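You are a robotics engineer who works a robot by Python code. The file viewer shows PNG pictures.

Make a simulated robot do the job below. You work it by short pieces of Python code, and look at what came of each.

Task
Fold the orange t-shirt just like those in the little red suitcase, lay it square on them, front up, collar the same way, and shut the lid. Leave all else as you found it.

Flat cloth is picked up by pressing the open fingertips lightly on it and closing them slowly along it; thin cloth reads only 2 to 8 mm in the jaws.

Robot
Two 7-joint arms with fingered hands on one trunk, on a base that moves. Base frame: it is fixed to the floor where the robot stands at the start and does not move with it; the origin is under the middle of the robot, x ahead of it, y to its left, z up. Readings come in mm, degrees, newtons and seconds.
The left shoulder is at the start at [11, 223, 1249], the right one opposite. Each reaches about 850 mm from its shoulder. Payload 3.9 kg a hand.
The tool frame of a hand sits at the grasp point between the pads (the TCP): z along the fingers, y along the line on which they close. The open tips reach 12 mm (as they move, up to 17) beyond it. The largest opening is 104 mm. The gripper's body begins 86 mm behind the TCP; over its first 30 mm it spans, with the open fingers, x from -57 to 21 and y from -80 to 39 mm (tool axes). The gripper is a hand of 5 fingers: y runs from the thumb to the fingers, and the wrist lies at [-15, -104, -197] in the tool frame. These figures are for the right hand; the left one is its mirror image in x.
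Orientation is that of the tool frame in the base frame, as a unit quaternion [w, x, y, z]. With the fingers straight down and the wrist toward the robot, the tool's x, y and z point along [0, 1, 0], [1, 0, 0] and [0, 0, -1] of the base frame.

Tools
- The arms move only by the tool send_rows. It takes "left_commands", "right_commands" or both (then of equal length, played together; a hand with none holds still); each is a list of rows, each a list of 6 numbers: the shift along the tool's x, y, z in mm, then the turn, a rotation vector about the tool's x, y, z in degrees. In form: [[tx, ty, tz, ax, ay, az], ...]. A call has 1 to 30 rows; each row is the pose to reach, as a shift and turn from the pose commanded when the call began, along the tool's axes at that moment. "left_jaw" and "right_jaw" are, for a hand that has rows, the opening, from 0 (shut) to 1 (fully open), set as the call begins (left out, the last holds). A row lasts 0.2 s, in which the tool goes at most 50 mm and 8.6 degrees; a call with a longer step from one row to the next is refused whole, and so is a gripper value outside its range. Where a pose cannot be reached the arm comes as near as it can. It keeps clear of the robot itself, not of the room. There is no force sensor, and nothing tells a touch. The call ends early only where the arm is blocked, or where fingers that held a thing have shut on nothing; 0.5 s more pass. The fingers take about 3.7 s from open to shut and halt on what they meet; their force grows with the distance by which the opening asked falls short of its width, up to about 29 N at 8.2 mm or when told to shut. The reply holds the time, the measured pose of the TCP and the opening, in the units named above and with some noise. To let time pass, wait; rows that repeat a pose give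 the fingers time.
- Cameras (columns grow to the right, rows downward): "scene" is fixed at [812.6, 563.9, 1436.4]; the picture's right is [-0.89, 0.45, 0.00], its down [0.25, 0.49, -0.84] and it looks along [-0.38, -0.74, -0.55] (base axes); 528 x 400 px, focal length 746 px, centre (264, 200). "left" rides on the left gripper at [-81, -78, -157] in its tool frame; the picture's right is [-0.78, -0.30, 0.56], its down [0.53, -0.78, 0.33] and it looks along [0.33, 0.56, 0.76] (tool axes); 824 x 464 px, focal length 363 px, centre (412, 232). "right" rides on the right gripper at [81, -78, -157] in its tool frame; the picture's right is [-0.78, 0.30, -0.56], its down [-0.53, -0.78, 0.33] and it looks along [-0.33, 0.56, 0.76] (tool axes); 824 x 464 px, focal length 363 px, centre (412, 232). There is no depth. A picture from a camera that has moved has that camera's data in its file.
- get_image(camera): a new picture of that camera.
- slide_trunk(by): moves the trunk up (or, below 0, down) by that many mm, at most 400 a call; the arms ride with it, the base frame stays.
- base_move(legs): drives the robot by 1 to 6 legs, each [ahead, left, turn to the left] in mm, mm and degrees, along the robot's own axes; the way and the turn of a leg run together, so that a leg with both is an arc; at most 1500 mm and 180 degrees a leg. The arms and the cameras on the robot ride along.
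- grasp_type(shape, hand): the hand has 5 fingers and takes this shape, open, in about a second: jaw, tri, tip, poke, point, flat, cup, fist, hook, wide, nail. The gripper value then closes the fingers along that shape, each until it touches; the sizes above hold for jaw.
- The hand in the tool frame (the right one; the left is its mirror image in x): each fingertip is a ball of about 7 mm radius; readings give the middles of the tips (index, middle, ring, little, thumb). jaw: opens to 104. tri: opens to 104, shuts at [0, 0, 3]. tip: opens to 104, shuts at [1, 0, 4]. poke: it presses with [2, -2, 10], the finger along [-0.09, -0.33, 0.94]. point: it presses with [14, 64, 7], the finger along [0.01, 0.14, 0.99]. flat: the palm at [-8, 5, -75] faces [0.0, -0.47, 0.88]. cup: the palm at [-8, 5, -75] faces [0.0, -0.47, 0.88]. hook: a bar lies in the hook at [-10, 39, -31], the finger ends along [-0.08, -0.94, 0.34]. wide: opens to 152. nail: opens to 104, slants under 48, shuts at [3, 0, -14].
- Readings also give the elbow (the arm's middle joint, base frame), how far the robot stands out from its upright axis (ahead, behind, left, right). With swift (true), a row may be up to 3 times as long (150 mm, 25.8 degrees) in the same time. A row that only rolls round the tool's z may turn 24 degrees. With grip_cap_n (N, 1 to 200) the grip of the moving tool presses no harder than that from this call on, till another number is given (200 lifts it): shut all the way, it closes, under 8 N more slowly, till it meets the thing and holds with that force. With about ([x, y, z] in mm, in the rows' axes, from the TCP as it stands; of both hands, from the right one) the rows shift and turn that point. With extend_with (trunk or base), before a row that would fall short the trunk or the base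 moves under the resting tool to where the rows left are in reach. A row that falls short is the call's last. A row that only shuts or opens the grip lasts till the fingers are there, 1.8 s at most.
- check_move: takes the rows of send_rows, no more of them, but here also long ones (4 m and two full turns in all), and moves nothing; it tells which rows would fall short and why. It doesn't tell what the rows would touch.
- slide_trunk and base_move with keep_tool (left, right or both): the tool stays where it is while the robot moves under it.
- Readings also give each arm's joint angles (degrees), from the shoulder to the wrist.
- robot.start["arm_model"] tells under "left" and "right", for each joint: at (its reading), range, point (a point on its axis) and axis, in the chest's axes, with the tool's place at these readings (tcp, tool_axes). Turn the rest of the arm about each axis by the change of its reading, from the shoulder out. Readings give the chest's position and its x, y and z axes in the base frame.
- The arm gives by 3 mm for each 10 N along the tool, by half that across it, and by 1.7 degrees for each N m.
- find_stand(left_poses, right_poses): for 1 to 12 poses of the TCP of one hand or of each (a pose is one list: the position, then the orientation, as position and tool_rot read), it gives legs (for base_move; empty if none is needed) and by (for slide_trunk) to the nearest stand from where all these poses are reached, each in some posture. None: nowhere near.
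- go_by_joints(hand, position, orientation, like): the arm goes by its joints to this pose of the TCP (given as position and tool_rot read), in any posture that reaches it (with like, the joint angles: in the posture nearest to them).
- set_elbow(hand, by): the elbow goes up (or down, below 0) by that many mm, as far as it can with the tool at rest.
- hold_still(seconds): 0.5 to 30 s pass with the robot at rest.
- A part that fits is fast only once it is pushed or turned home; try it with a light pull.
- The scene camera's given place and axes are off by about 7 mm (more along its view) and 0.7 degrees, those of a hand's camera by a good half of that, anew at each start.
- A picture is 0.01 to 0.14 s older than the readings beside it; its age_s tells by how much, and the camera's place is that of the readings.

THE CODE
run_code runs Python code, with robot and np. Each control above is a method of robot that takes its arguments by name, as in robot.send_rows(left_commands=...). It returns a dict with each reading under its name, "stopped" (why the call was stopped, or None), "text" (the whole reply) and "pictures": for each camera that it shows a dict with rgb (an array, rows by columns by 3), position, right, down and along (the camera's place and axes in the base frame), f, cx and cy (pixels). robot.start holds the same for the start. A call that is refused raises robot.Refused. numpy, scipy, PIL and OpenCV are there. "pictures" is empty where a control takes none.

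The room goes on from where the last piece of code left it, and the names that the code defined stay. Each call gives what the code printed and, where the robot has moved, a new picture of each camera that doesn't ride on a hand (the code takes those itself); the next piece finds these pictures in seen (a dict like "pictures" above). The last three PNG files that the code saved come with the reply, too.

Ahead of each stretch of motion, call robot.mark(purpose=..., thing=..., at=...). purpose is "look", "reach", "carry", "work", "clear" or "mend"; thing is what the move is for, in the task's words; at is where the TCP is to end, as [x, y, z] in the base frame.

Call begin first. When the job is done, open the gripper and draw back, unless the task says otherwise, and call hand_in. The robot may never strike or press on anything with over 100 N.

Request:
begin()

```text
The code runs in /workdir/runs/start0.
time: 0.0
left_position: [526.5, 282.2, 1097.8]
left_tool_rot: [-0.001, 0.708, 0.706, -0.001]
left_opening: 103.6
left_shape: jaw
left_fingertips: [[-6.5, 58.4, 2.8], [11.0, 59.2, 3.7], [27.5, 59.7, 0.0], [42.9, 56.3, -19.4], [0.0, -59.1, 1.8]]
left_joint angles: [55.1, 43.9, -30.3, 104.3, 46.8, -96.0, 31.7]
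left_elbow: [220.0, 443.0, 1123.0]
right_position: [488.5, -122.5, 1058.8]
right_tool_rot: [0.0, 0.706, 0.708, -0.001]
right_opening: 103.7
right_shape: jaw
right_fingertips: [[6.2, 57.6, 2.4], [-11.1, 59.0, 3.6], [-27.9, 59.2, -0.5], [-43.3, 56.7, -18.7], [-0.1, -59.1, 1.7]]
right_joint angles: [42.2, 8.6, -23.0, 113.2, 10.9, -114.0, 26.9]
right_elbow: [242.0, -264.0, 1020.0]
trunk travel left (down, up): [-363.0, 28.0]
robot x, y, heading: [1.9, 0.7, -0.2]
stands out: [600.0, 320.0, 520.0, 330.0]
chest position: [-27.0, 1.3, 1248.9]
chest axes: [[1.0, 0.0, -0.0053], [0.0, 1.0, -0.001], [0.0053, 0.001, 1.0]]
at 0 s; pictures: scene
```

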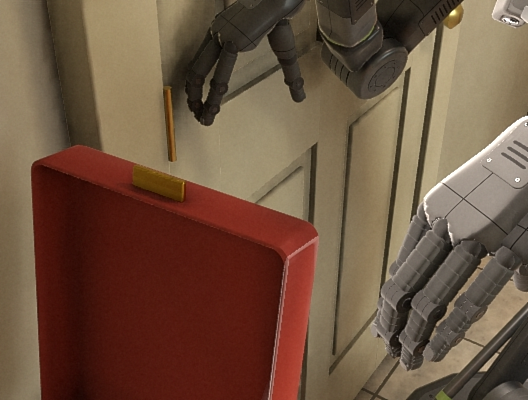

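```python
from PIL import Image
import json
for c in ['left','right','scene']:
    r=robot.get_image(camera=c)
    p=r['pictures'][c]
    Image.fromarray(p['rgb']).save(f'{c}0.png')
    print(c,{k:v for k,v in p.items() if k!='rgb'})
print(robot.start.keys())
print(robot.start['arm_model'])
print(r['text'])
```

```text
left {'position': array([ 448.4,  200.9, 1255.9]), 'right': array([-0.2997, -0.7761, -0.5549]), 'down': array([-0.7763,  0.5365, -0.3309]), 'along': array([ 0.5545,  0.3316, -0.7633]), 'f': 363.4, 'cx': 412.0, 'cy': 232.0, 'age_s': 0.043}
right {'position': array([ 410.2,  -40.2, 1217.1]), 'right': array([ 0.2985, -0.7744,  0.558 ]), 'down': array([-0.7762, -0.5371, -0.3301]), 'along': array([ 0.5553, -0.3345, -0.7614]), 'f': 363.4, 'cx': 412.0, 'cy': 232.0, 'age_s': 0.04}
scene {'position': array([ 812.6,  563.9, 1436.4]), 'right': array([-0.8912,  0.4536,  0.    ]), 'down': array([ 0.2494,  0.4899, -0.8353]), 'along': array([-0.3789, -0.7445, -0.5497]), 'f': 746.4, 'cx': 264.0, 'cy': 200.0, 'age_s': 0.053}
dict_keys(['stopped', 'text', 'time', 'left_position', 'left_tool_rot', 'left_opening', 'left_shape', 'left_fingertips', 'left_joint angles', 'left_elbow', 'right_position', 'right_tool_rot', 'right_opening', 'right_shape', 'right_fingertips', 'right_joint angles', 'right_elbow', 'trunk travel left (down, up)', 'robot x, y, heading', 'stands out', 'chest position', 'chest axes', 'pictures', 'arm_model'])
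{'left': {'at': [55.08, 43.87, -30.3, 104.29, 46.8, -95.97, 31.69], 'range': [[-66.0, 170.0], [-23.0, 147.0], [-147.0, 147.0], [2.0, 144.0], [-164.0, 164.0], [-115.0, 115.0], [-172.0, 172.0]], 'point': [[38.1, 152.3, 0.8], [38.1, 221.8, 0.8], [96.3, 289.9, -39.5], [247.5, 441.7, -123.6], [321.9, 402.6, -71.6], [447.3, 294.8, 50.7], [480.6, 294.8, 6.9]], 'axis': [[0.0, -1.0, -0.001], [0.5712, -0.0008, 0.8208], [-0.5917, -0.6935, 0.411], [0.2031, -0.6216, -0.7565], [-0.6099, 0.5241, -0.5944], [-0.4194, -0.8499, -0.319], [-0.6053, -0.0001, 0.796]], 'slides': [False, False, False, False, False, False, False], 'tcp': [552.6, 279.9, -146.2], 'tool_axes': [[0.0015, 1.0, 0.0013], [1.0, -0.0015, 0.0043], [0.0043, 0.0013, -1.0]]}, 'right': {'at': [42.17, 8.63, -23.04, 113.18, 10.89, -113.96, 26.87], 'range': [[-66.0, 170.0], [-23.0, 147.0], [-147.0, 147.0], [2.0, 144.0], [-164.0, 164.0], [-115.0, 115.0], [-172.0, 172.0]], 'point': [[38.1, -154.8, 0.5], [38.1, -224.3, 0.4], [103.4, -239.0, -71.5], [270.3, -265.5, -227.8], [327.0, -225.1, -157.7], [409.4, -140.0, 10.4], [442.8, -139.9, -33.3]], 'axis': [[0.0, -1.0, -0.001], [-0.7401, 0.0007, -0.6725], [0.6649, -0.1493, -0.7319], [0.1968, -0.9102, 0.3644], [0.4007, 0.4139, 0.8174], [0.3622, -0.891, 0.2736], [0.6062, 0.0023, -0.7953]], 'slides': [False, False, False, False, False, False, False], 'tcp': [514.9, -124.6, -186.2], 'tool_axes': [[-0.0031, 1.0, 0.0005], [1.0, 0.0031, 0.0056], [0.0056, 0.0005, -1.0]]}}
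taken
at 0 s; pictures: left0.png, right0.png, scene0.png
```

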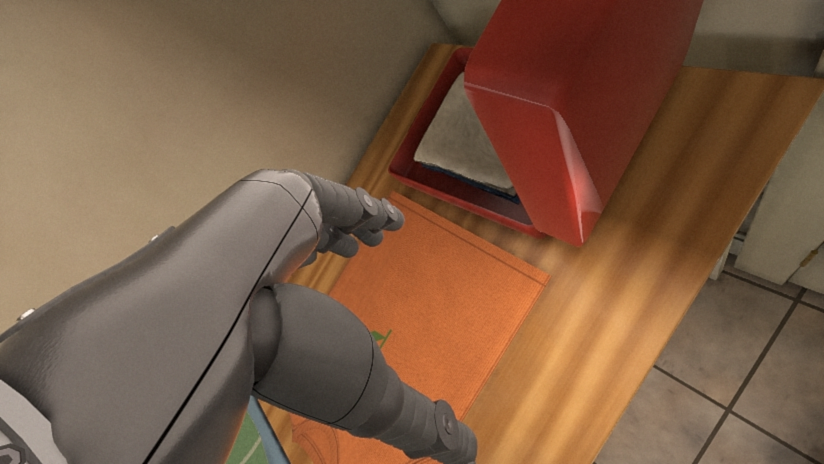

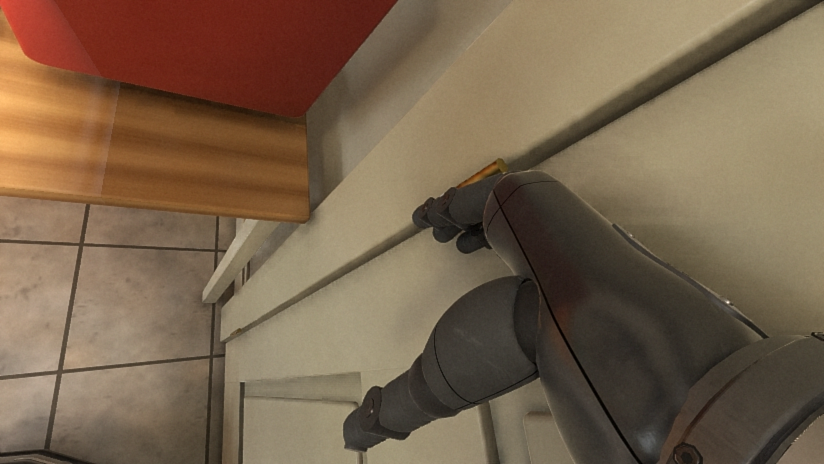

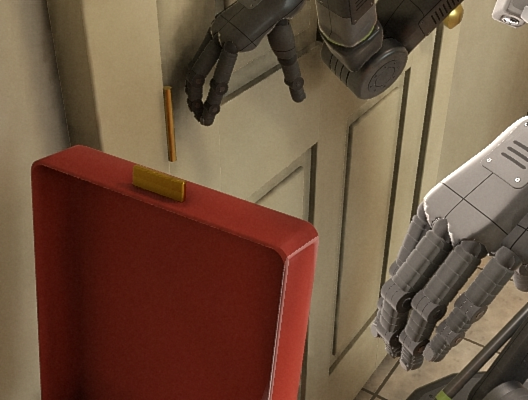

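```python
import cv2
from scipy.spatial.transform import Rotation as R
P={}
def snap(c,name=None,save=True):
    r=robot.get_image(camera=c); p=r['pictures'][c]
    if name:
        P[name]=p
        if save: Image.fromarray(p['rgb']).save(name+'.png')
    return p
def ray(p,u,v):
    d=np.array(p['along'])+np.array(p['right'])*(u-p['cx'])/p['f']+np.array(p['down'])*(v-p['cy'])/p['f']
    return d/np.linalg.norm(d)
def onz(p,u,v,z):
    d=ray(p,u,v); o=np.array(p['position']); return o+d*(z-o[2])/d[2]
def proj(p,X):
    X=np.asarray(X,float)-np.array(p['position'])
    a=X@np.array(p['along'])
    return np.stack([p['cx']+p['f']*(X@np.array(p['right']))/a,p['cy']+p['f']*(X@np.array(p['down']))/a],-1)
def tri(*obs):
    A=np.zeros((3,3));b=np.zeros(3)
    for p,u,v in obs:
        d=ray(p,u,v);M=np.eye(3)-np.outer(d,d);A+=M;b+=M@np.array(p['position'])
    X=np.linalg.solve(A,b)
    return X,[np.round(proj(p,X)-[u,v],1) for p,u,v in obs]
def plane(p,a,b):
    n=np.cross(ray(p,*a),ray(p,*b));n/=np.linalg.norm(n);return n,n@np.array(p['position'])
def line2(pl1,pl2,ax,vals):
    out=[]
    for v in vals:
        e=np.zeros(3);e[ax]=1
        out.append(np.linalg.solve(np.array([pl1[0],pl2[0],e]),[pl1[1],pl2[1],v]))
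    return np.array(out)
def ortho(p,z,x0,x1,y0,y1,s=1.0,grid=50,name=None):
    # picture up = +x, picture left = +y
    H=int((x1-x0)*s);W=int((y1-y0)*s)
    xs=x1-(np.arange(H)+.5)/s; ys=y1-(np.arange(W)+.5)/s
    X=np.stack(list(np.meshgrid(xs,ys,indexing='ij'))+[np.full((H,W),float(z))],-1)
    uv=proj(p,X).astype(np.float32)
    a=(X-np.array(p['position']))@np.array(p['along'])
    uv[a<=0]=-10
    im=cv2.remap(p['rgb'],uv[...,0],uv[...,1],cv2.INTER_CUBIC)
    if grid:
        ov=im.copy()
        for x in range(int(np.ceil(x0/grid))*grid,int(x1)+1,grid):
            r=int((x1-x)*s);cv2.line(ov,(0,r),(W,r),(0,255,255),1)
        for y in range(int(np.ceil(y0/grid))*grid,int(y1)+1,grid):
            c=int((y1-y)*s);cv2.line(ov,(c,0),(c,H),(0,255,255),1)
        im=cv2.addWeighted(im,.75,ov,.25,0)
        for x in range(int(np.ceil(x0/grid))*grid,int(x1)+1,grid):
            r=int((x1-x)*s);cv2.putText(im,str(x),(2,r-2),0,.38,(255,255,255),1)
        for y in range(int(np.ceil(y0/grid))*grid,int(y1)+1,grid):
            c=int((y1-y)*s);cv2.putText(im,str(y),(c+2,12),0,.38,(255,255,255),1)
    if name: Image.fromarray(im).save(name+'.png')
    return im
def crop(p,u0,v0,u1,v1,k,name):
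    im=cv2.resize(p['rgb'][v0:v1,u0:u1],None,fx=k,fy=k,interpolation=cv2.INTER_CUBIC)
    Image.fromarray(im).save(name+'.png')
L=snap('left','L0',False);Rr=snap('right','R0',False);S=snap('scene','S0',False)
np.set_printoptions(precision=1,suppress=True)
print(line2(plane(L,(690,68),(822,78)),plane(Rr,(305,125),(308,215)),0,[500,600,700]))
print(line2(plane(L,(820,92),(595,464)),plane(Rr,(0,196),(300,221)),1,[0,200,400]))
for z in (700,750,800):
    print(z,onz(Rr,308,221,z),onz(Rr,0,196,z),onz(L,820,92,z),onz(L,595,464,z),onz(L,435,43,z))
ortho(L,750,300,1200,-100,1100,0.9,name='o1')
```

```text
[[ 500.  -153.3  820.6]
 [ 600.  -101.   810. ]
 [ 700.   -48.8  799.4]]
[[596.    0.  776.6]
 [477.8 200.  775.4]
 [359.7 400.  774.2]]
700 [690.2 -95.  700. ] [521.8 186.4 700. ] [ 676.7 -128.7  700. ] [407.6 326.5 700. ] [1282.1  204.   700. ]
750 [663.1 -89.7 750. ] [511.  164.5 750. ] [656.2 -99.1 750. ] [411.3 315.2 750. ] [1207.1  203.7  750. ]
800 [636.1 -84.4 800. ] [500.2 142.6 800. ] [635.7 -69.4 800. ] [414.9 303.9 800. ] [1132.1  203.4  800. ]
at 0 s; pictures: o1.png
```

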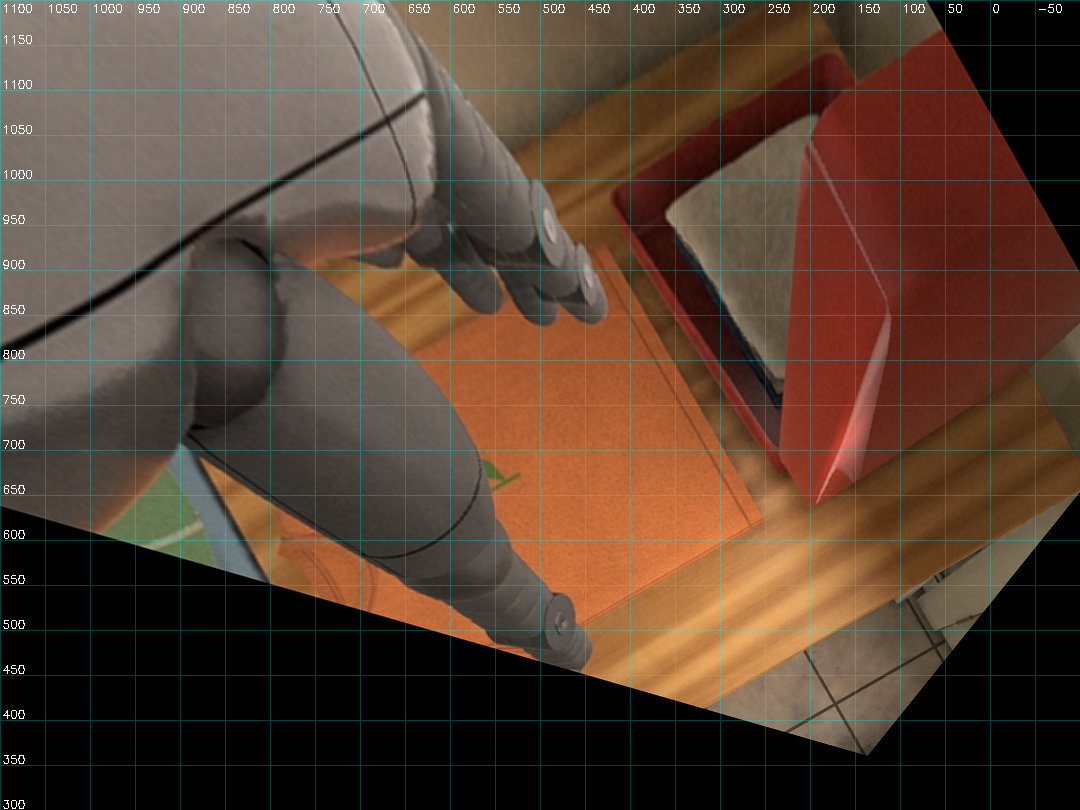

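```python
print(tri((L,467,84),(S,287,261)))
print(tri((L,556,111),(S,318,236)))
crop(L,380,20,700,280,3,'c1')
crop(S,0,100,400,400,2,'c2')
th=np.radians(30.6);U=np.array([np.cos(th),np.sin(th),0]);V=np.array([-np.sin(th),np.cos(th),0])
for nm,px in dict(hemN=(551,277),hemF=(392,192),lidbot=(583,243),tabFR=(435,43)).items():
    X=onz(L,*px,775);print(nm,X,round(X@U),round(X@V))
X=onz(Rr,308,221,775);print(X,X@U,X@V)
```

```text
(array([ 611.3,  201.2, 1113.8]), [array([-0.6,  3.3]), array([-1.8, -1.7])])
(array([ 569.1,  174.5, 1103.3]), [array([-0.4,  1.6]), array([-0.7, -0.7])])
hemN [611.  248.8 775. ] 653 -97
hemF [901.7 418.6 775. ] 989 -99
lidbot [629.7 192.8 775. ] 640 -155
tabFR [1169.6  203.6  775. ] 1110 -420
[649.6 -87.1 775. ] 514.8098975914769 -405.6303452026457
at 0 s; pictures: c1.png, c2.png
```

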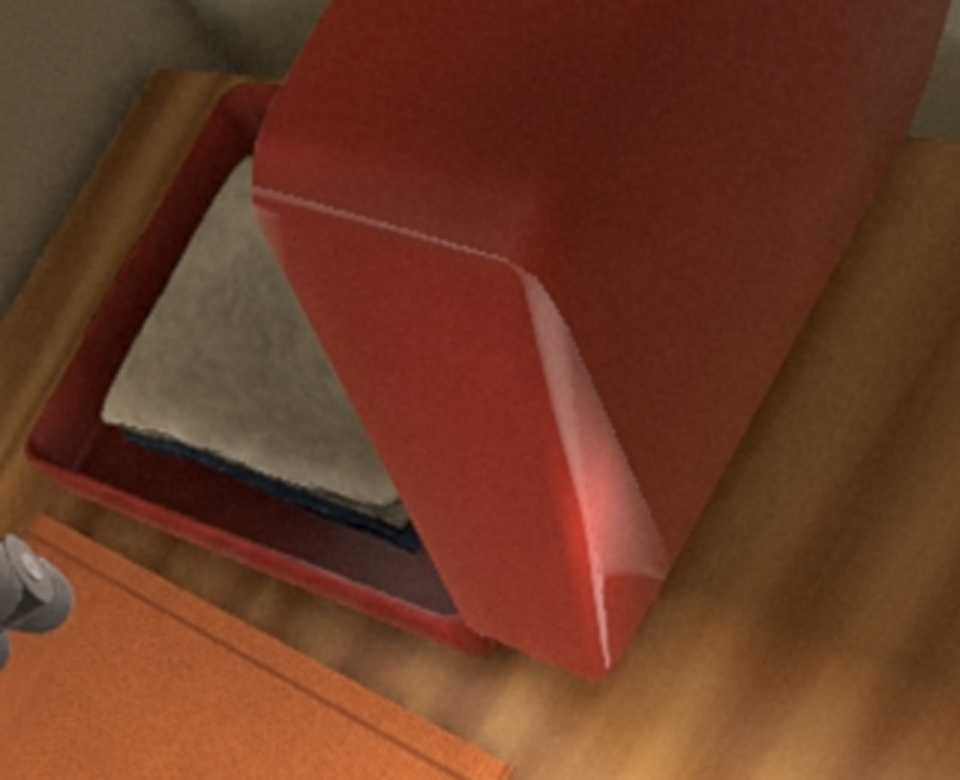

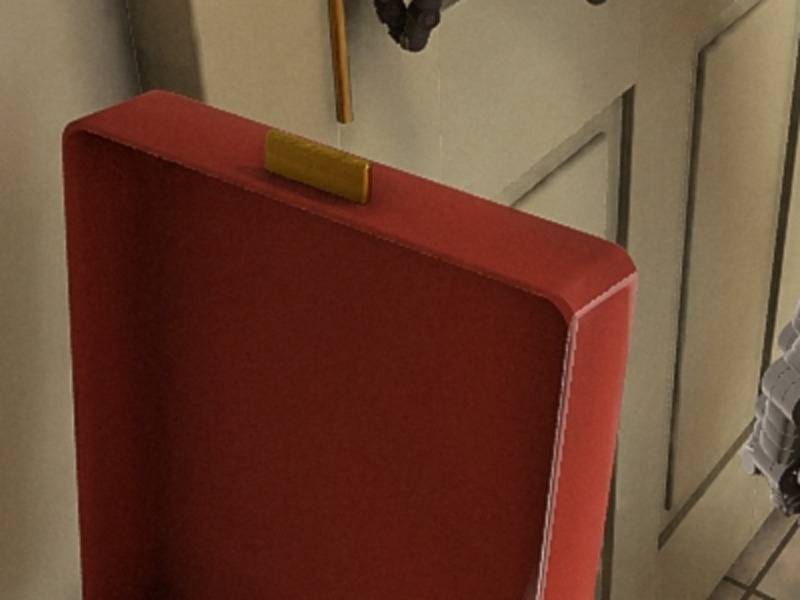

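```python
robot.mark(purpose="reach",thing="orange t-shirt",at=[243,622,1098])
r=robot.base_move(legs=[[-34,127,30.6]])
print(r['text'])
L=snap('left','L1');Rr=snap('right','R1')
```

```text
time: 2.4
left_position: [237.9, 628.0, 1097.8]
left_tool_rot: [0.0, 0.493, 0.87, -0.002]
left_opening: 103.6
left_shape: jaw
left_fingertips: [[-6.5, 58.4, 2.8], [11.0, 59.2, 3.7], [27.5, 59.7, 0.0], [42.9, 56.3, -19.4], [0.0, -59.1, 1.8]]
left_joint angles: [55.1, 43.9, -30.3, 104.2, 46.9, -96.0, 31.7]
left_elbow: [-107.0, 607.0, 1124.0]
right_position: [413.8, 261.5, 1059.0]
right_tool_rot: [0.001, 0.491, 0.871, -0.002]
right_opening: 103.7
right_shape: jaw
right_fingertips: [[6.2, 57.6, 2.4], [-11.1, 59.0, 3.6], [-27.9, 59.2, -0.5], [-43.3, 56.7, -18.7], [-0.1, -59.1, 1.7]]
right_joint angles: [42.2, 8.6, -23.1, 113.2, 10.9, -114.1, 26.9]
right_elbow: [277.0, 13.0, 1020.0]
trunk travel left (down, up): [-363.0, 28.0]
robot x, y, heading: [-70.4, 113.5, 30.9]
stands out: [600.0, 320.0, 520.0, 330.0]
chest position: [-91.7, 102.0, 1248.9]
chest axes: [[0.857, 0.5153, -0.0051], [-0.5153, 0.857, -0.0017], [0.0035, 0.0041, 1.0]]
at 2 s; pictures: scene, L1.png, R1.png
```

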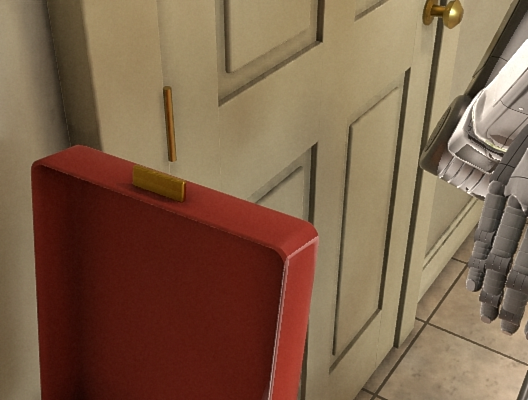

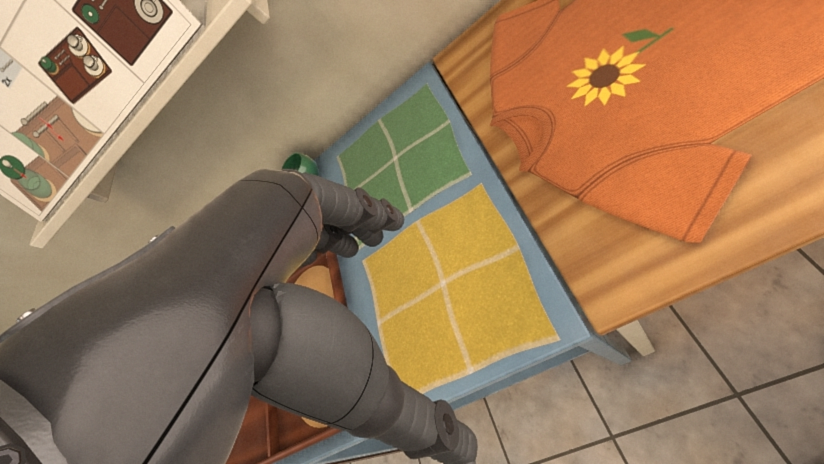

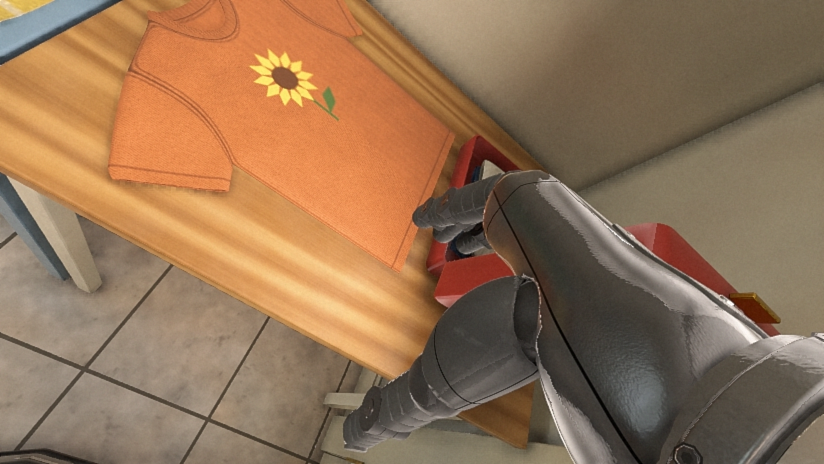

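```python
M=np.array([U,V,[0,0,1]])  # base->table frame
def T(p):
    q=dict(p)
    for k in ('position','right','down','along'): q[k]=M@np.array(p[k])
    return q
def toB(X): return M.T@np.asarray(X,float)
L0,R0,S0,L1,R1=[T(P[k]) for k in ('L0','R0','S0','L1','R1')]
print('flower',tri((L1,604,76),(R1,285,78)))
print('slv hem L',tri((L1,700,242),(R1,108,178)))
print('slv hem R',tri((L1,752,154),(R1,229,192)))
print('stem',tri((L1,673,29),(R1,339,120),(L0,391,331)))
print('hem near',tri((L0,551,277),(R1,399,270)))
print('hem far',tri((L0,392,192),(R1,456,134)))
ortho(L1,775,450,1200,-200,900,1,name='o1');ortho(R1,775,450,1200,-500,600,1,name='o2');ortho(L0,775,450,1200,-500,600,1,name='o3')
```

```text
flower (array([817.1, 183.9, 791.7]), [array([0.2, 0.7]), array([ 0.5, -0.4])])
slv hem L (array([559.3, 236.7, 797.6]), [array([ 0., -0.]), array([-0. ,  0.1])])
slv hem R (array([615.4, 145.2, 796.2]), [array([0. , 0.1]), array([0., 0.])])
stem (array([810.8,  92.8, 796.8]), [array([0.9, 0.2]), array([-0.6, -0.7]), array([ 0. , -0.7])])
hem near (array([650.5, -93.6, 790.9]), [array([-3.2,  0. ]), array([0. , 2.7])])
hem far (array([965.6, -96.4, 798.3]), [array([-0.2,  0. ]), array([-0.1,  0.3])])
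at 2 s; pictures: o1.png, o2.png, o3.png
```

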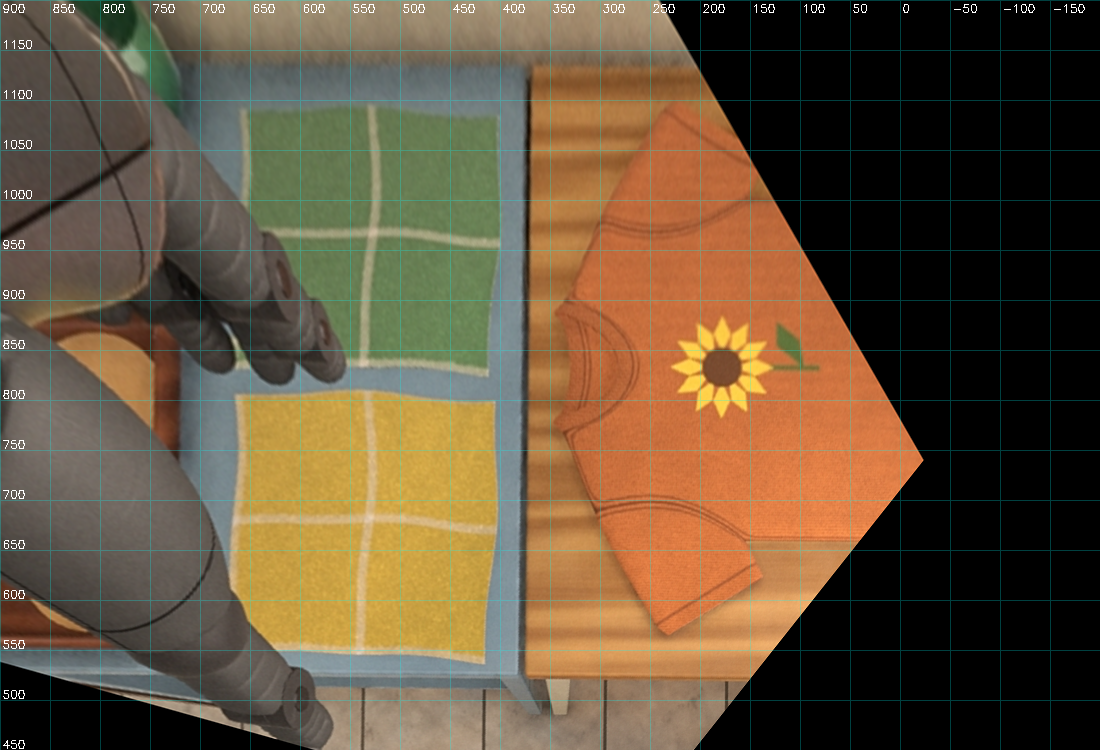

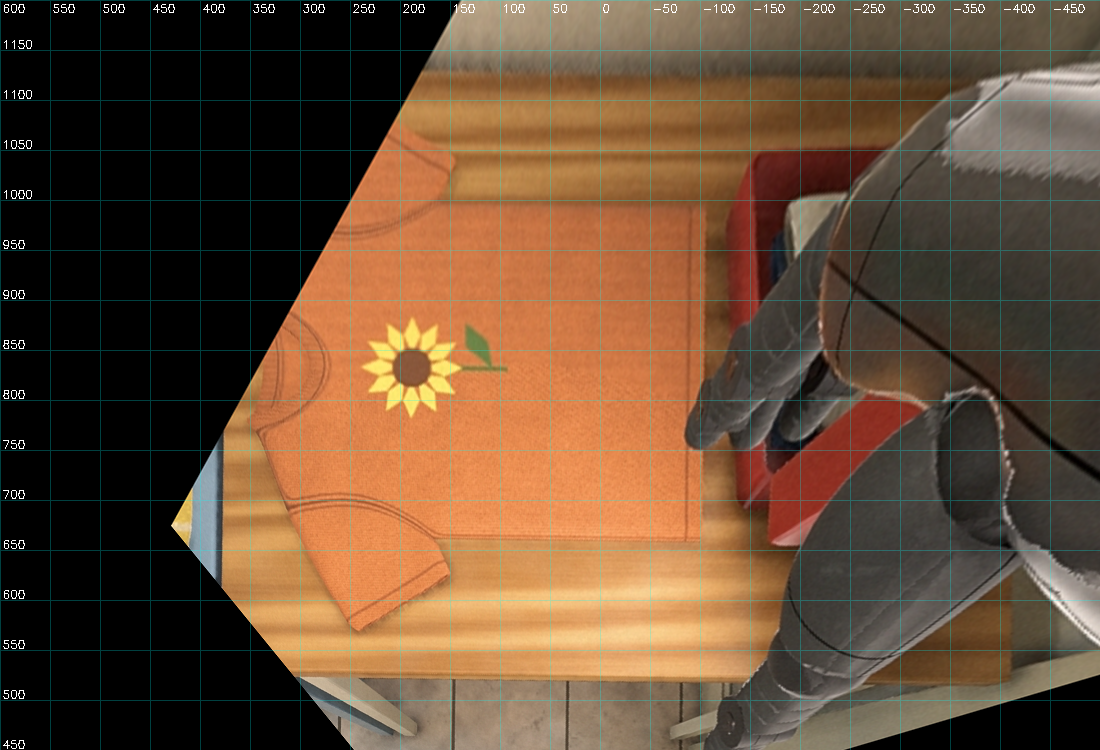

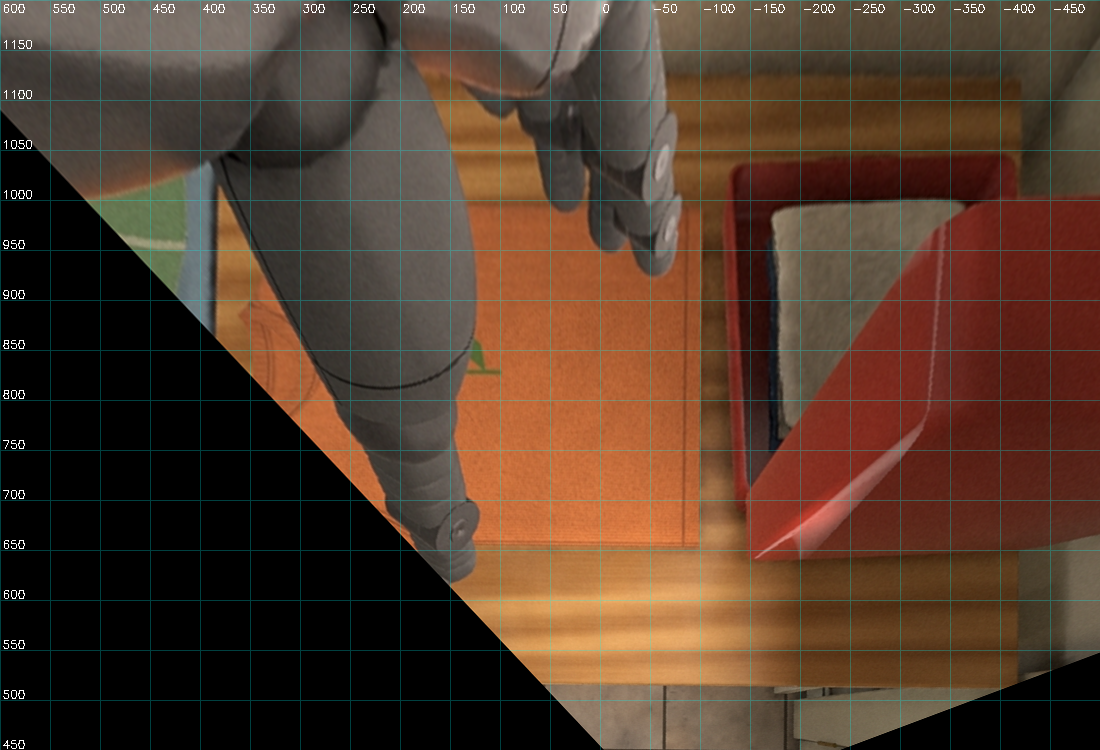

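```python
def Rdown(yaw=0,pitch=0,roll=0):
    # table-frame tool rotation: fingers down, tool y along +u; yaw about +z; pitch>0 tips fingers toward tool +y (away); roll>0 tips fingers toward tool +x
    R0_=np.array([[0,1,0],[1,0,0],[0,0,-1.]]).T
    return R.from_euler('z',yaw,degrees=True).as_matrix()@R0_@R.from_euler('x',-pitch,degrees=True).as_matrix()@R.from_euler('y',roll,degrees=True).as_matrix()
def quatB(Rt):
    q=R.from_matrix(M.T@Rt).as_quat();return [q[3],q[0],q[1],q[2]]
def poseB(p,Rt): return [float(x) for x in list(toB(p))+quatB(Rt)]
def meas(r,h):
    q=r[h+'_tool_rot'];return M@np.array(r[h+'_position']),M@R.from_quat([q[1],q[2],q[3],q[0]]).as_matrix()
last=r
print(meas(r,'left'),meas(r,'right'))
z=800
for nm,lp,rp in [('near',[[730,310,z]],[[730,-75,z]]),('far',[[895,310,z]],[[895,-75,z]]),('all',[[730,310,z],[895,310,z],[895,310,z+180],[730,310,z+180]],[[730,-75,z],[895,-75,z],[895,-75,z+180],[730,-75,z+180]])]:
    s=robot.find_stand(left_poses=[poseB(p,Rdown()) for p in lp],right_poses=[poseB(p,Rdown()) for p in rp])
    print(nm,s['text'])
crop(P['R1'],90,0,400,240,3,'c1');crop(P['L1'],470,0,824,260,3,'c2');crop(P['R1'],380,100,560,320,4,'c3')
```

```text
(array([ 524.4,  419.4, 1097.8]), array([[-0.,  1., -0.],
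       [ 1.,  0., -0.],
       [-0., -0., -1.]])) (array([ 489.3,   14.4, 1059. ]), array([[-0.,  1., -0.],
       [ 1.,  0., -0.],
       [-0., -0., -1.]]))
near legs: [[75.0, 0.0, 0.0]]
by: -200.0
far legs: [[225.0, 0.0, 0.0]]
by: -200.0
all legs: [[300.0, 0.0, 0.0]]
by: -100.0
at 2 s; pictures: scene, c1.png, c2.png, c3.png
```

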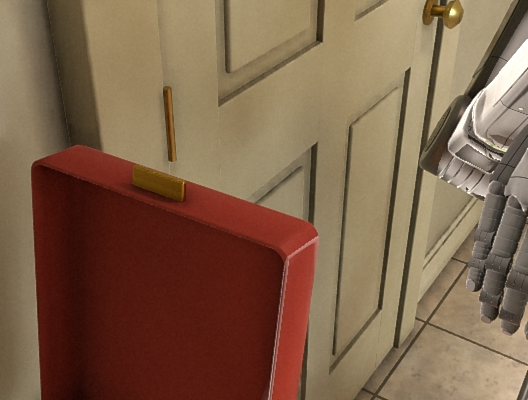

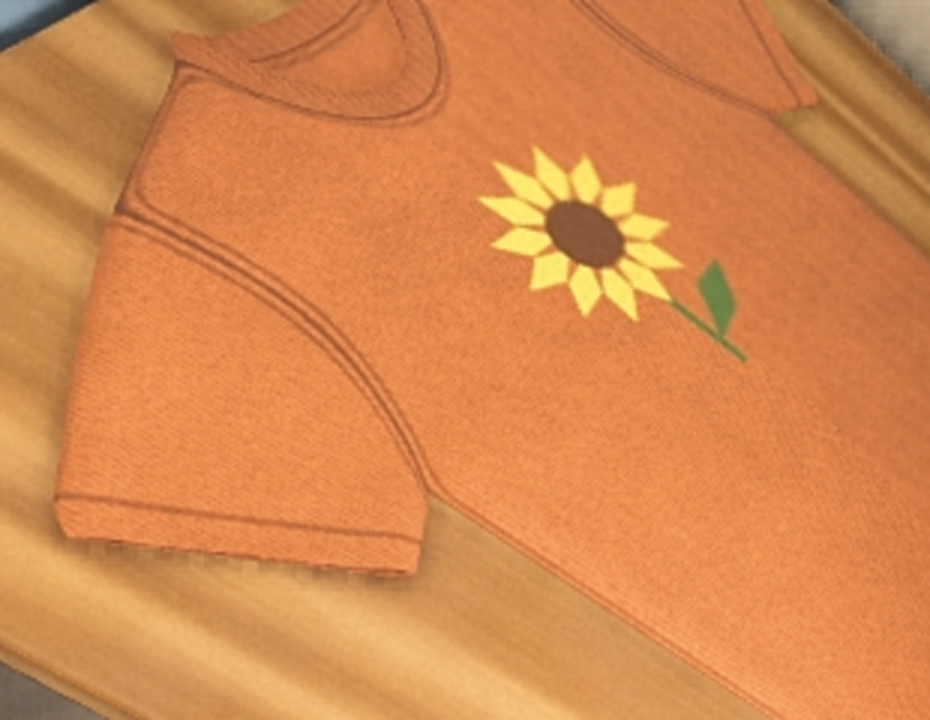

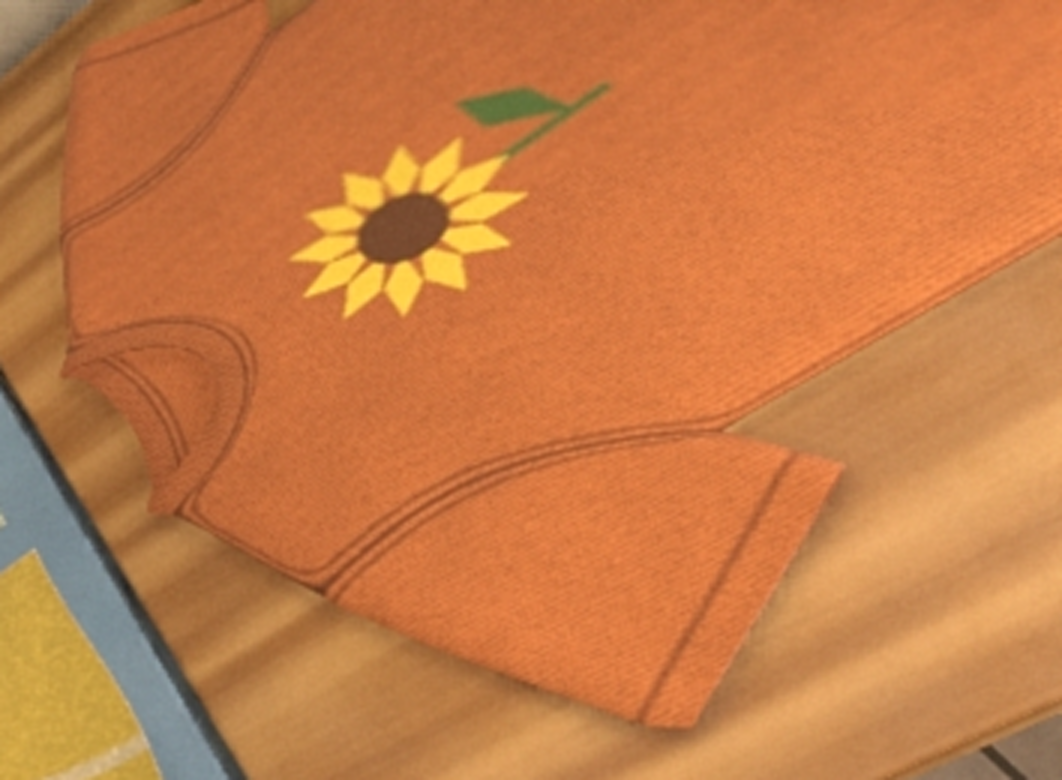

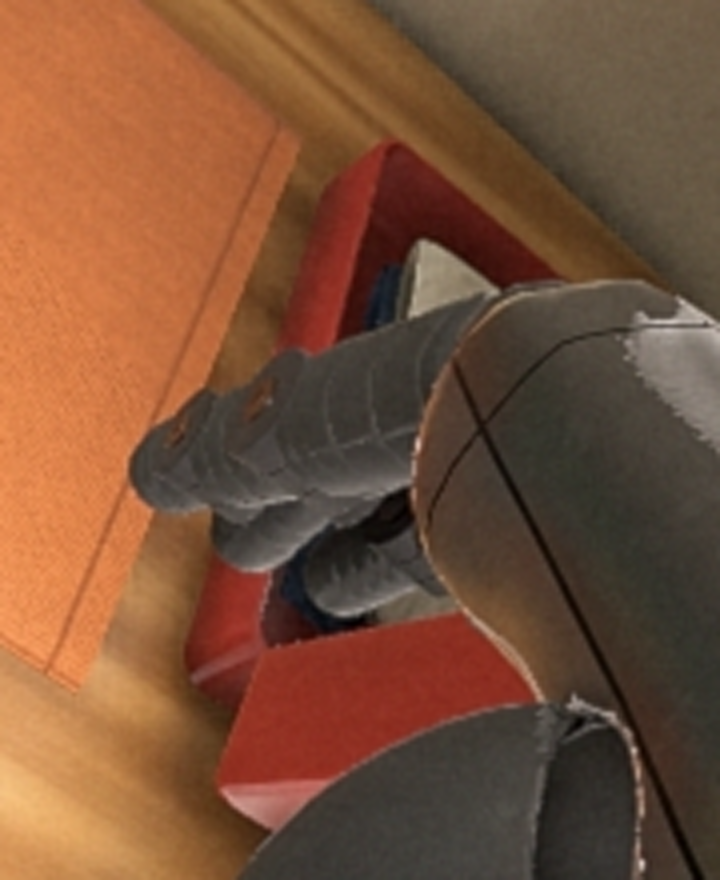

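```python
for z in (0,100,200,300,400):
    print(z,onz(R1,5,452,z),onz(R1,90,462,z),onz(R0,45,452,z),onz(R0,0,455,z))
print('leg foot',tri((L1,655,352),(R1,100,287)), onz(L1,650,356,0),onz(R1,88,292,0), onz(R1,60,282,0))
print('table corner',tri((L1,597,334),(R1,0,171)))
am=robot.start['arm_model']
def fk(h,q):
    a=am[h];Rm=np.eye(3);t=np.zeros(3);pts=[]
    for i in range(7):
        p=np.array(a['point'][i]);ax=np.array(a['axis'][i]);ax=ax/np.linalg.norm(ax)
        pts.append(Rm@p+t)
        Ri=R.from_rotvec(ax*np.radians(q[i]-a['at'][i])).as_matrix()
        t=t+Rm@(p-Ri@p);Rm=Rm@Ri
    return Rm@np.array(a['tcp'])+t,Rm@np.array(a['tool_axes']).T,np.array(pts)
for h in ('left','right'):
    p,Rm,pts=fk(h,am[h]['at']);print(np.linalg.norm(np.diff(pts,axis=0),axis=1),np.linalg.norm(pts[3]-pts[1]),np.linalg.norm(pts[5]-pts[3]),Rm.T@(pts[5]-p),Rm.T@(pts[6]-p))
print(robot.check_move(right_commands=[[-50,270,60,0,0,90]])['text'])
print(robot.check_move(right_commands=[[-50,100,60,0,0,90]])['text'])
print(robot.check_move(right_commands=[[-50,100,60,0,0,60]])['text'])
crop(P['R1'],0,150,420,464,2,'c1')
```

```text
0 [217.8 252.6   0. ] [243.2 103.2   0. ] [233.9 -71.5   0. ] [245.4  -2.4   0. ]
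100 [233.6 239.7 100. ] [257.  102.6 100. ] [242.  -85.6 100. ] [252.5 -22.2 100. ]
200 [249.5 226.9 200. ] [270.8 102.1 200. ] [250.1 -99.8 200. ] [259.7 -42.  200. ]
300 [265.4 214.1 300. ] [284.6 101.5 300. ] [ 258.2 -113.9  300. ] [266.9 -61.8 300. ]
400 [281.3 201.3 400. ] [298.4 101.  400. ] [ 266.3 -128.   400. ] [274.  -81.6 400. ]
leg foot (array([555.2, 322.8,  63.4]), [array([-2.1, -6.3]), array([-6.8,  4.6])]) [540.5 343.5   0. ] [557.2 343.2   0. ] [551.5 404.1   0. ]
table corner (array([558.4, 385.8, 608.3]), [array([-1.7, -5. ]), array([-7. ,  3.7])])
[ 69.5  98.2 230.2  98.8 205.7  55. ] 328.14589742978654 303.11737000706506 [  15.  -104.5 -197.3] [  15.   -71.4 -153.4]
[ 69.5  98.2 230.2  98.8 205.6  55. ] 328.16081423594744 303.04834597799737 [ -15.  -104.4 -197.2] [ -15.   -71.3 -153.3]
right hand would fall short: row 1 (row 1: the arm is stretched; short by 79.0 mm and 25.0 degrees; no clear posture reaches the last pose from here; it does with the base 200.0 mm ahead and 0.0 to the left; with extend_with the robot looks for a place from which the rows are in reach)
right fingertips at the last pose, as now bent (base frame): [[706.0, 310.0, 997.0], [692.0, 300.0, 996.0], [677.0, 292.0, 1000.0], [664.0, 286.0, 1019.0], [640.0, 407.0, 997.0]]
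every row is in reach
right fingertips at the last pose, as now bent (base frame): [[561.0, 222.0, 997.0], [547.0, 212.0, 996.0], [532.0, 204.0, 1000.0], [518.0, 198.0, 1019.0], [495.0, 319.0, 998.0]]
every row is in reach
right fingertips at the last pose, as now bent (base frame): [[579.0, 246.0, 997.0], [572.0, 230.0, 996.0], [564.0, 216.0, 1000.0], [555.0, 203.0, 1019.0], [474.0, 297.0, 998.0]]
at 2 s; pictures: scene, c1.png
```

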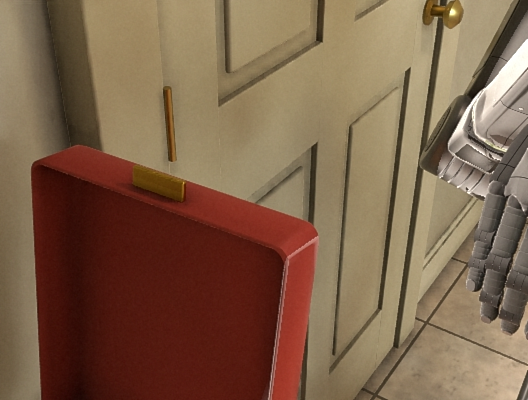

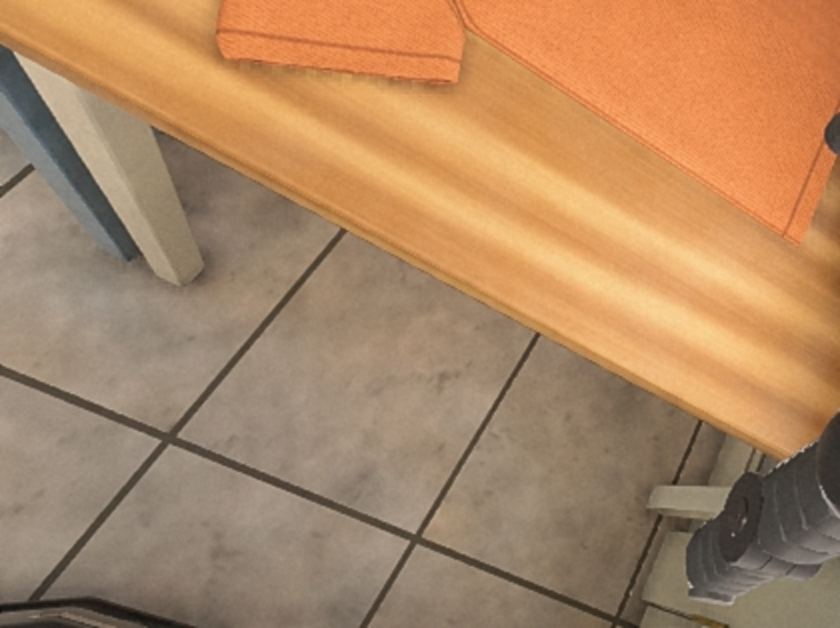

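```python
from scipy.spatial.transform import Slerp
cmd={}
def sync(r,hands=('left','right')):
    for h in hands: cmd[h]=meas(r,h)
def torows(h,poses):
    p0,R0_=cmd[h]
    return [[float(x) for x in list(R0_.T@(np.asarray(p,float)-p0))+list(R.from_matrix(R0_.T@Rt).as_rotvec(degrees=True))] for p,Rt in poses]
def interp(a,b,n,ease=False):
    sl=Slerp([0,1],R.from_matrix([a[1],b[1]]));out=[]
    for i in range(1,n+1):
        t=i/n
        if ease: t=0.5*t+0.5*(3*t*t-2*t**3)
        out.append((np.asarray(a[0],float)*(1-t)+np.asarray(b[0],float)*t,sl(t).as_matrix()))
    return out
def nsteps(a,b,mm=38,deg=6.5):
    return max(1,int(np.ceil(max(np.linalg.norm(np.asarray(a[0],float)-b[0])/mm,np.degrees(R.from_matrix(a[1].T@b[1]).magnitude())/deg))))
def show(r):
    print('t',r['time'],'stopped',r['stopped'],'base',M[:2,:2]@np.array(r['robot x, y, heading'][:2]),round(r['robot x, y, heading'][2]-30.6,1),'chest',M@np.array(r['chest position']))
    for h in ('left','right'):
        p,Rt=meas(r,h);e=''
        if h in cmd: e='err %s %.1f'%(p-cmd[h][0],np.degrees(R.from_matrix(Rt.T@cmd[h][1]).magnitude()))
        print(' ',h,p,'open',r[h+'_opening'],e,'elbow',M@np.array(r[h+'_elbow']),'q',np.array(r[h+'_joint angles']))
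def send(left=None,right=None,lj=None,rj=None,check=False,**kw):
    global last
    a={}
    if left is not None: a['left_commands']=torows('left',left)
    if right is not None: a['right_commands']=torows('right',right)
    if check:
        t=robot.check_move(**a)['text'];print('\n'.join(l for l in t.split('\n') if 'fingertips' not in l));return t
    if lj is not None:a['left_jaw']=lj
    if rj is not None:a['right_jaw']=rj
    r=robot.send_rows(**a,**kw);last=r
    if left is not None: cmd['left']=(np.asarray(left[-1][0],float),left[-1][1])
    if right is not None: cmd['right']=(np.asarray(right[-1][0],float),right[-1][1])
    show(r)
    if r['stopped'] or 'short' in r['text']: print(r['text'])
    return r
def mark(purpose,thing,p): robot.mark(purpose=purpose,thing=thing,at=[float(round(x)) for x in toB(p)])
mark('reach','orange t-shirt',[704,111,1059])
r=robot.base_move(legs=[[215,96,-0.3]]);last=r;sync(r);show(r);print(r['text'][:200])
tgt=(np.array([745,-10,1030.]),Rdown(-80))
path=interp(cmd['right'],tgt,nsteps(cmd['right'],tgt),True)
send(right=path,check=True)
snap('left','L2');snap('right','R2');
```

```text
t 4.9 stopped None base [220.1 231.9] 0.1 chest [ 188.7  232.2 1248.9]
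  left [ 742.   513.  1098.4] open 103.7 err [0. 0. 0.] 0.0 elbow [ 435.8  674.  1124. ] q [ 55.1  43.8 -30.3 104.3  46.9 -96.   31.7]
  right [ 704.   108.6 1059.2] open 103.7 err [0. 0. 0.] 0.0 elbow [ 459.   -33.3 1020. ] q [  42.2    8.6  -23.   113.2   10.9 -114.1   26.9]
time: 4.9
left_position: [377.5, 819.3, 1098.4]
left_tool_rot: [0.0, 0.496, 0.868, -0.002]
left_opening: 103.7
left_shape: jaw
left_fingertips: [[-6.5, 58.4, 2.8], [11.0, 59.2, 3.7], [27.5, 59.7, 0.0]
every row is in reach
at 5 s; pictures: scene, L2.png, R2.png
```

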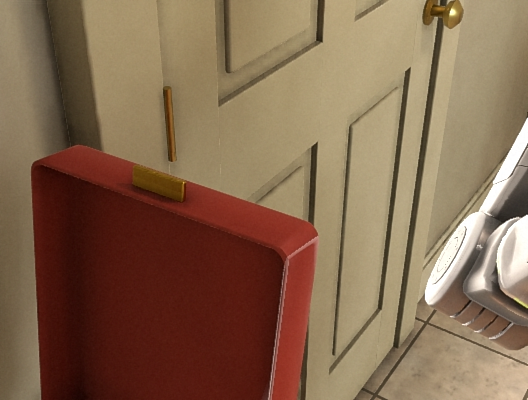

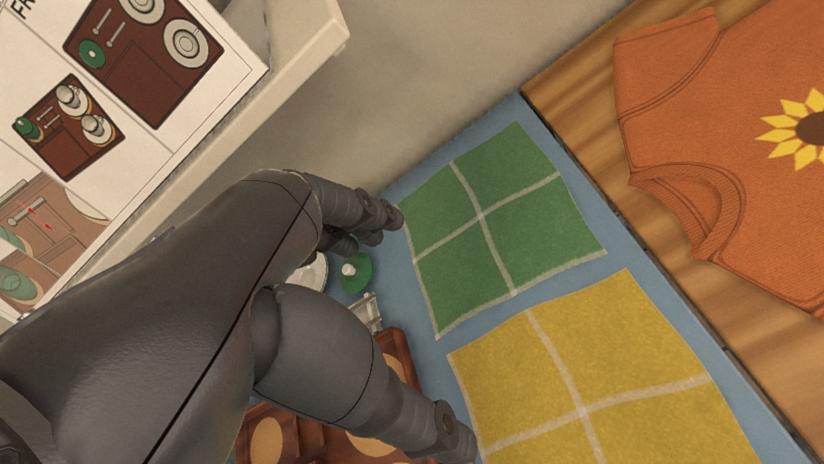

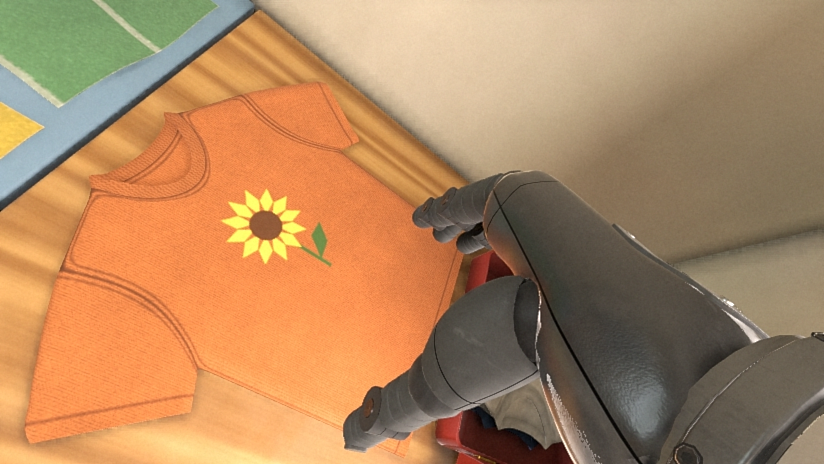

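```python
mark('look','shirts in the red suitcase',tgt[0])
r=send(right=path)
p=snap('right','R3');R3=T(p)
ortho(R3,830,600,1100,-450,0,2,name='o1')
R2=T(P['R2']);L2=T(P['L2'])
ortho(R2,795,520,1120,-150,400,1.6,name='o2');
```

```text
t 8.6 stopped None base [220.1 231.9] 0.1 chest [ 189.4  231.6 1249.8]
  left [ 742.5  512.9 1098.1] open 103.7 err [ 0.5 -0.2 -0.3] 0.0 elbow [ 435.8  674.  1124. ] q [ 55.   43.9 -30.3 104.3  46.8 -95.9  31.7]
  right [ 744.4  -10.1 1031. ] open 103.7 err [-0.6 -0.1  1. ] 0.4 elbow [ 516.6 -144.  1227. ] q [  85.4   31.2  -86.5   85.6   57.3 -115.5  127.3]
at 9 s; pictures: scene, R3.png, o1.png, o2.png
```

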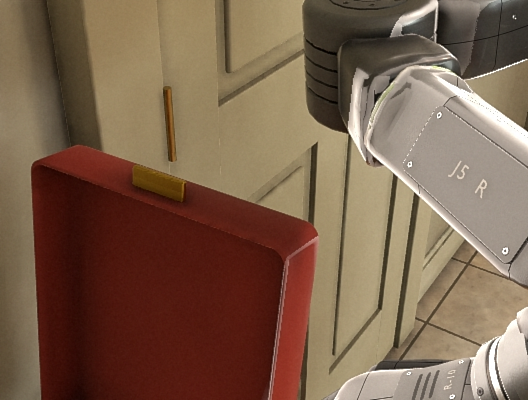

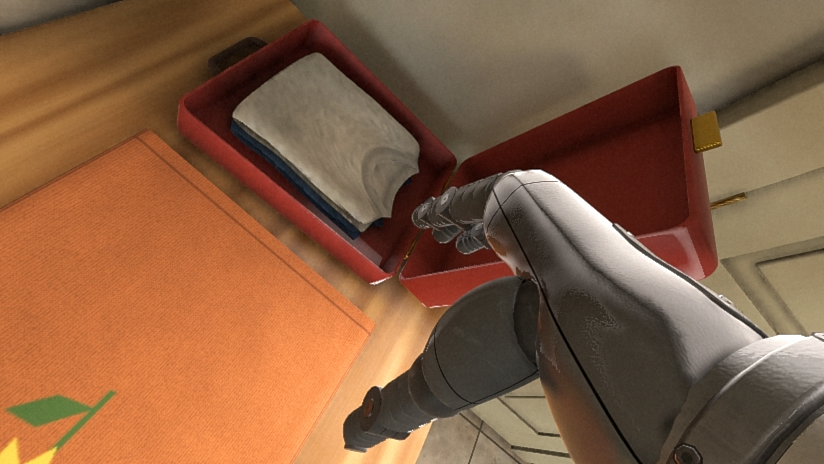

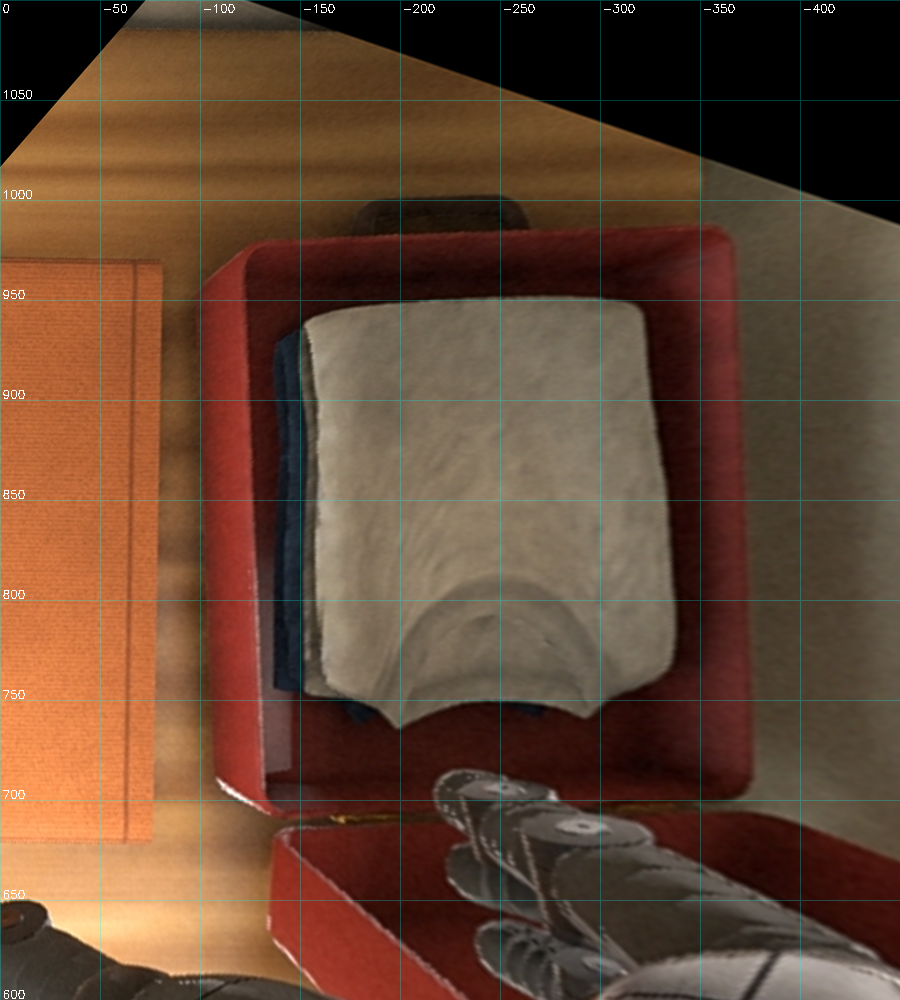

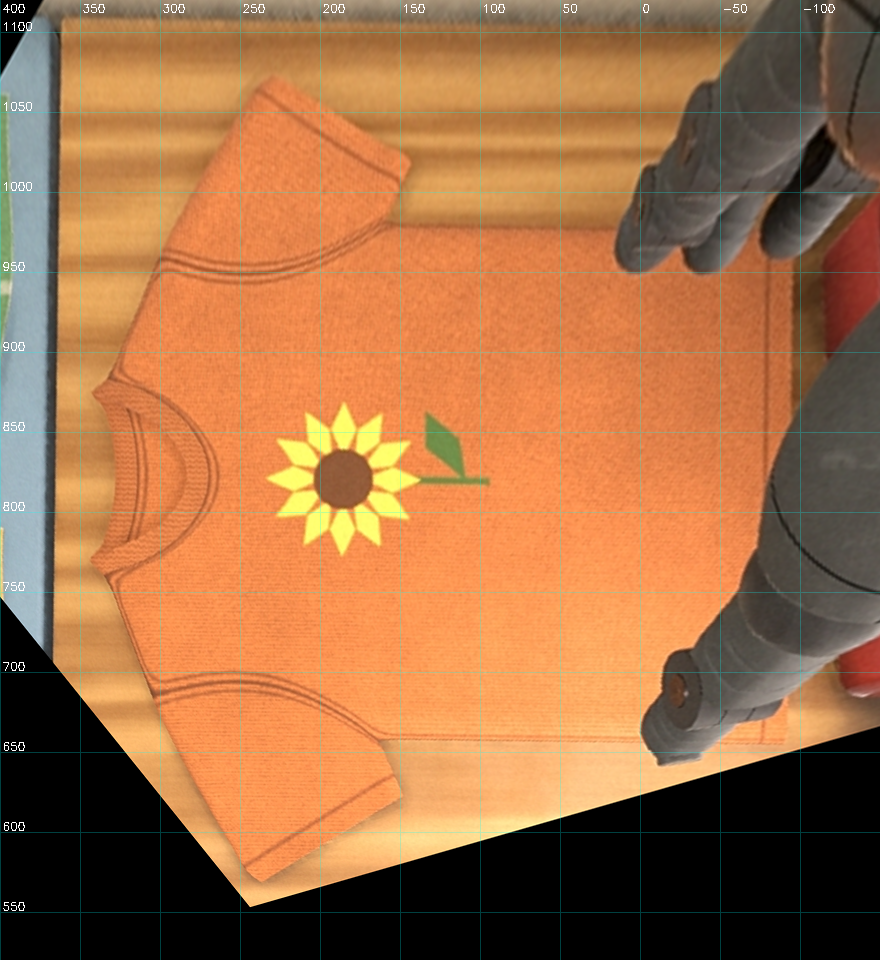

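```python
crop(P['R3'],170,10,470,310,3.4,'c1');crop(P['R2'],420,340,640,464,4,'c2');crop(P['R3'],560,40,780,300,3.5,'c3')
```

```text
at 9 s; pictures: c1.png, c2.png, c3.png
```

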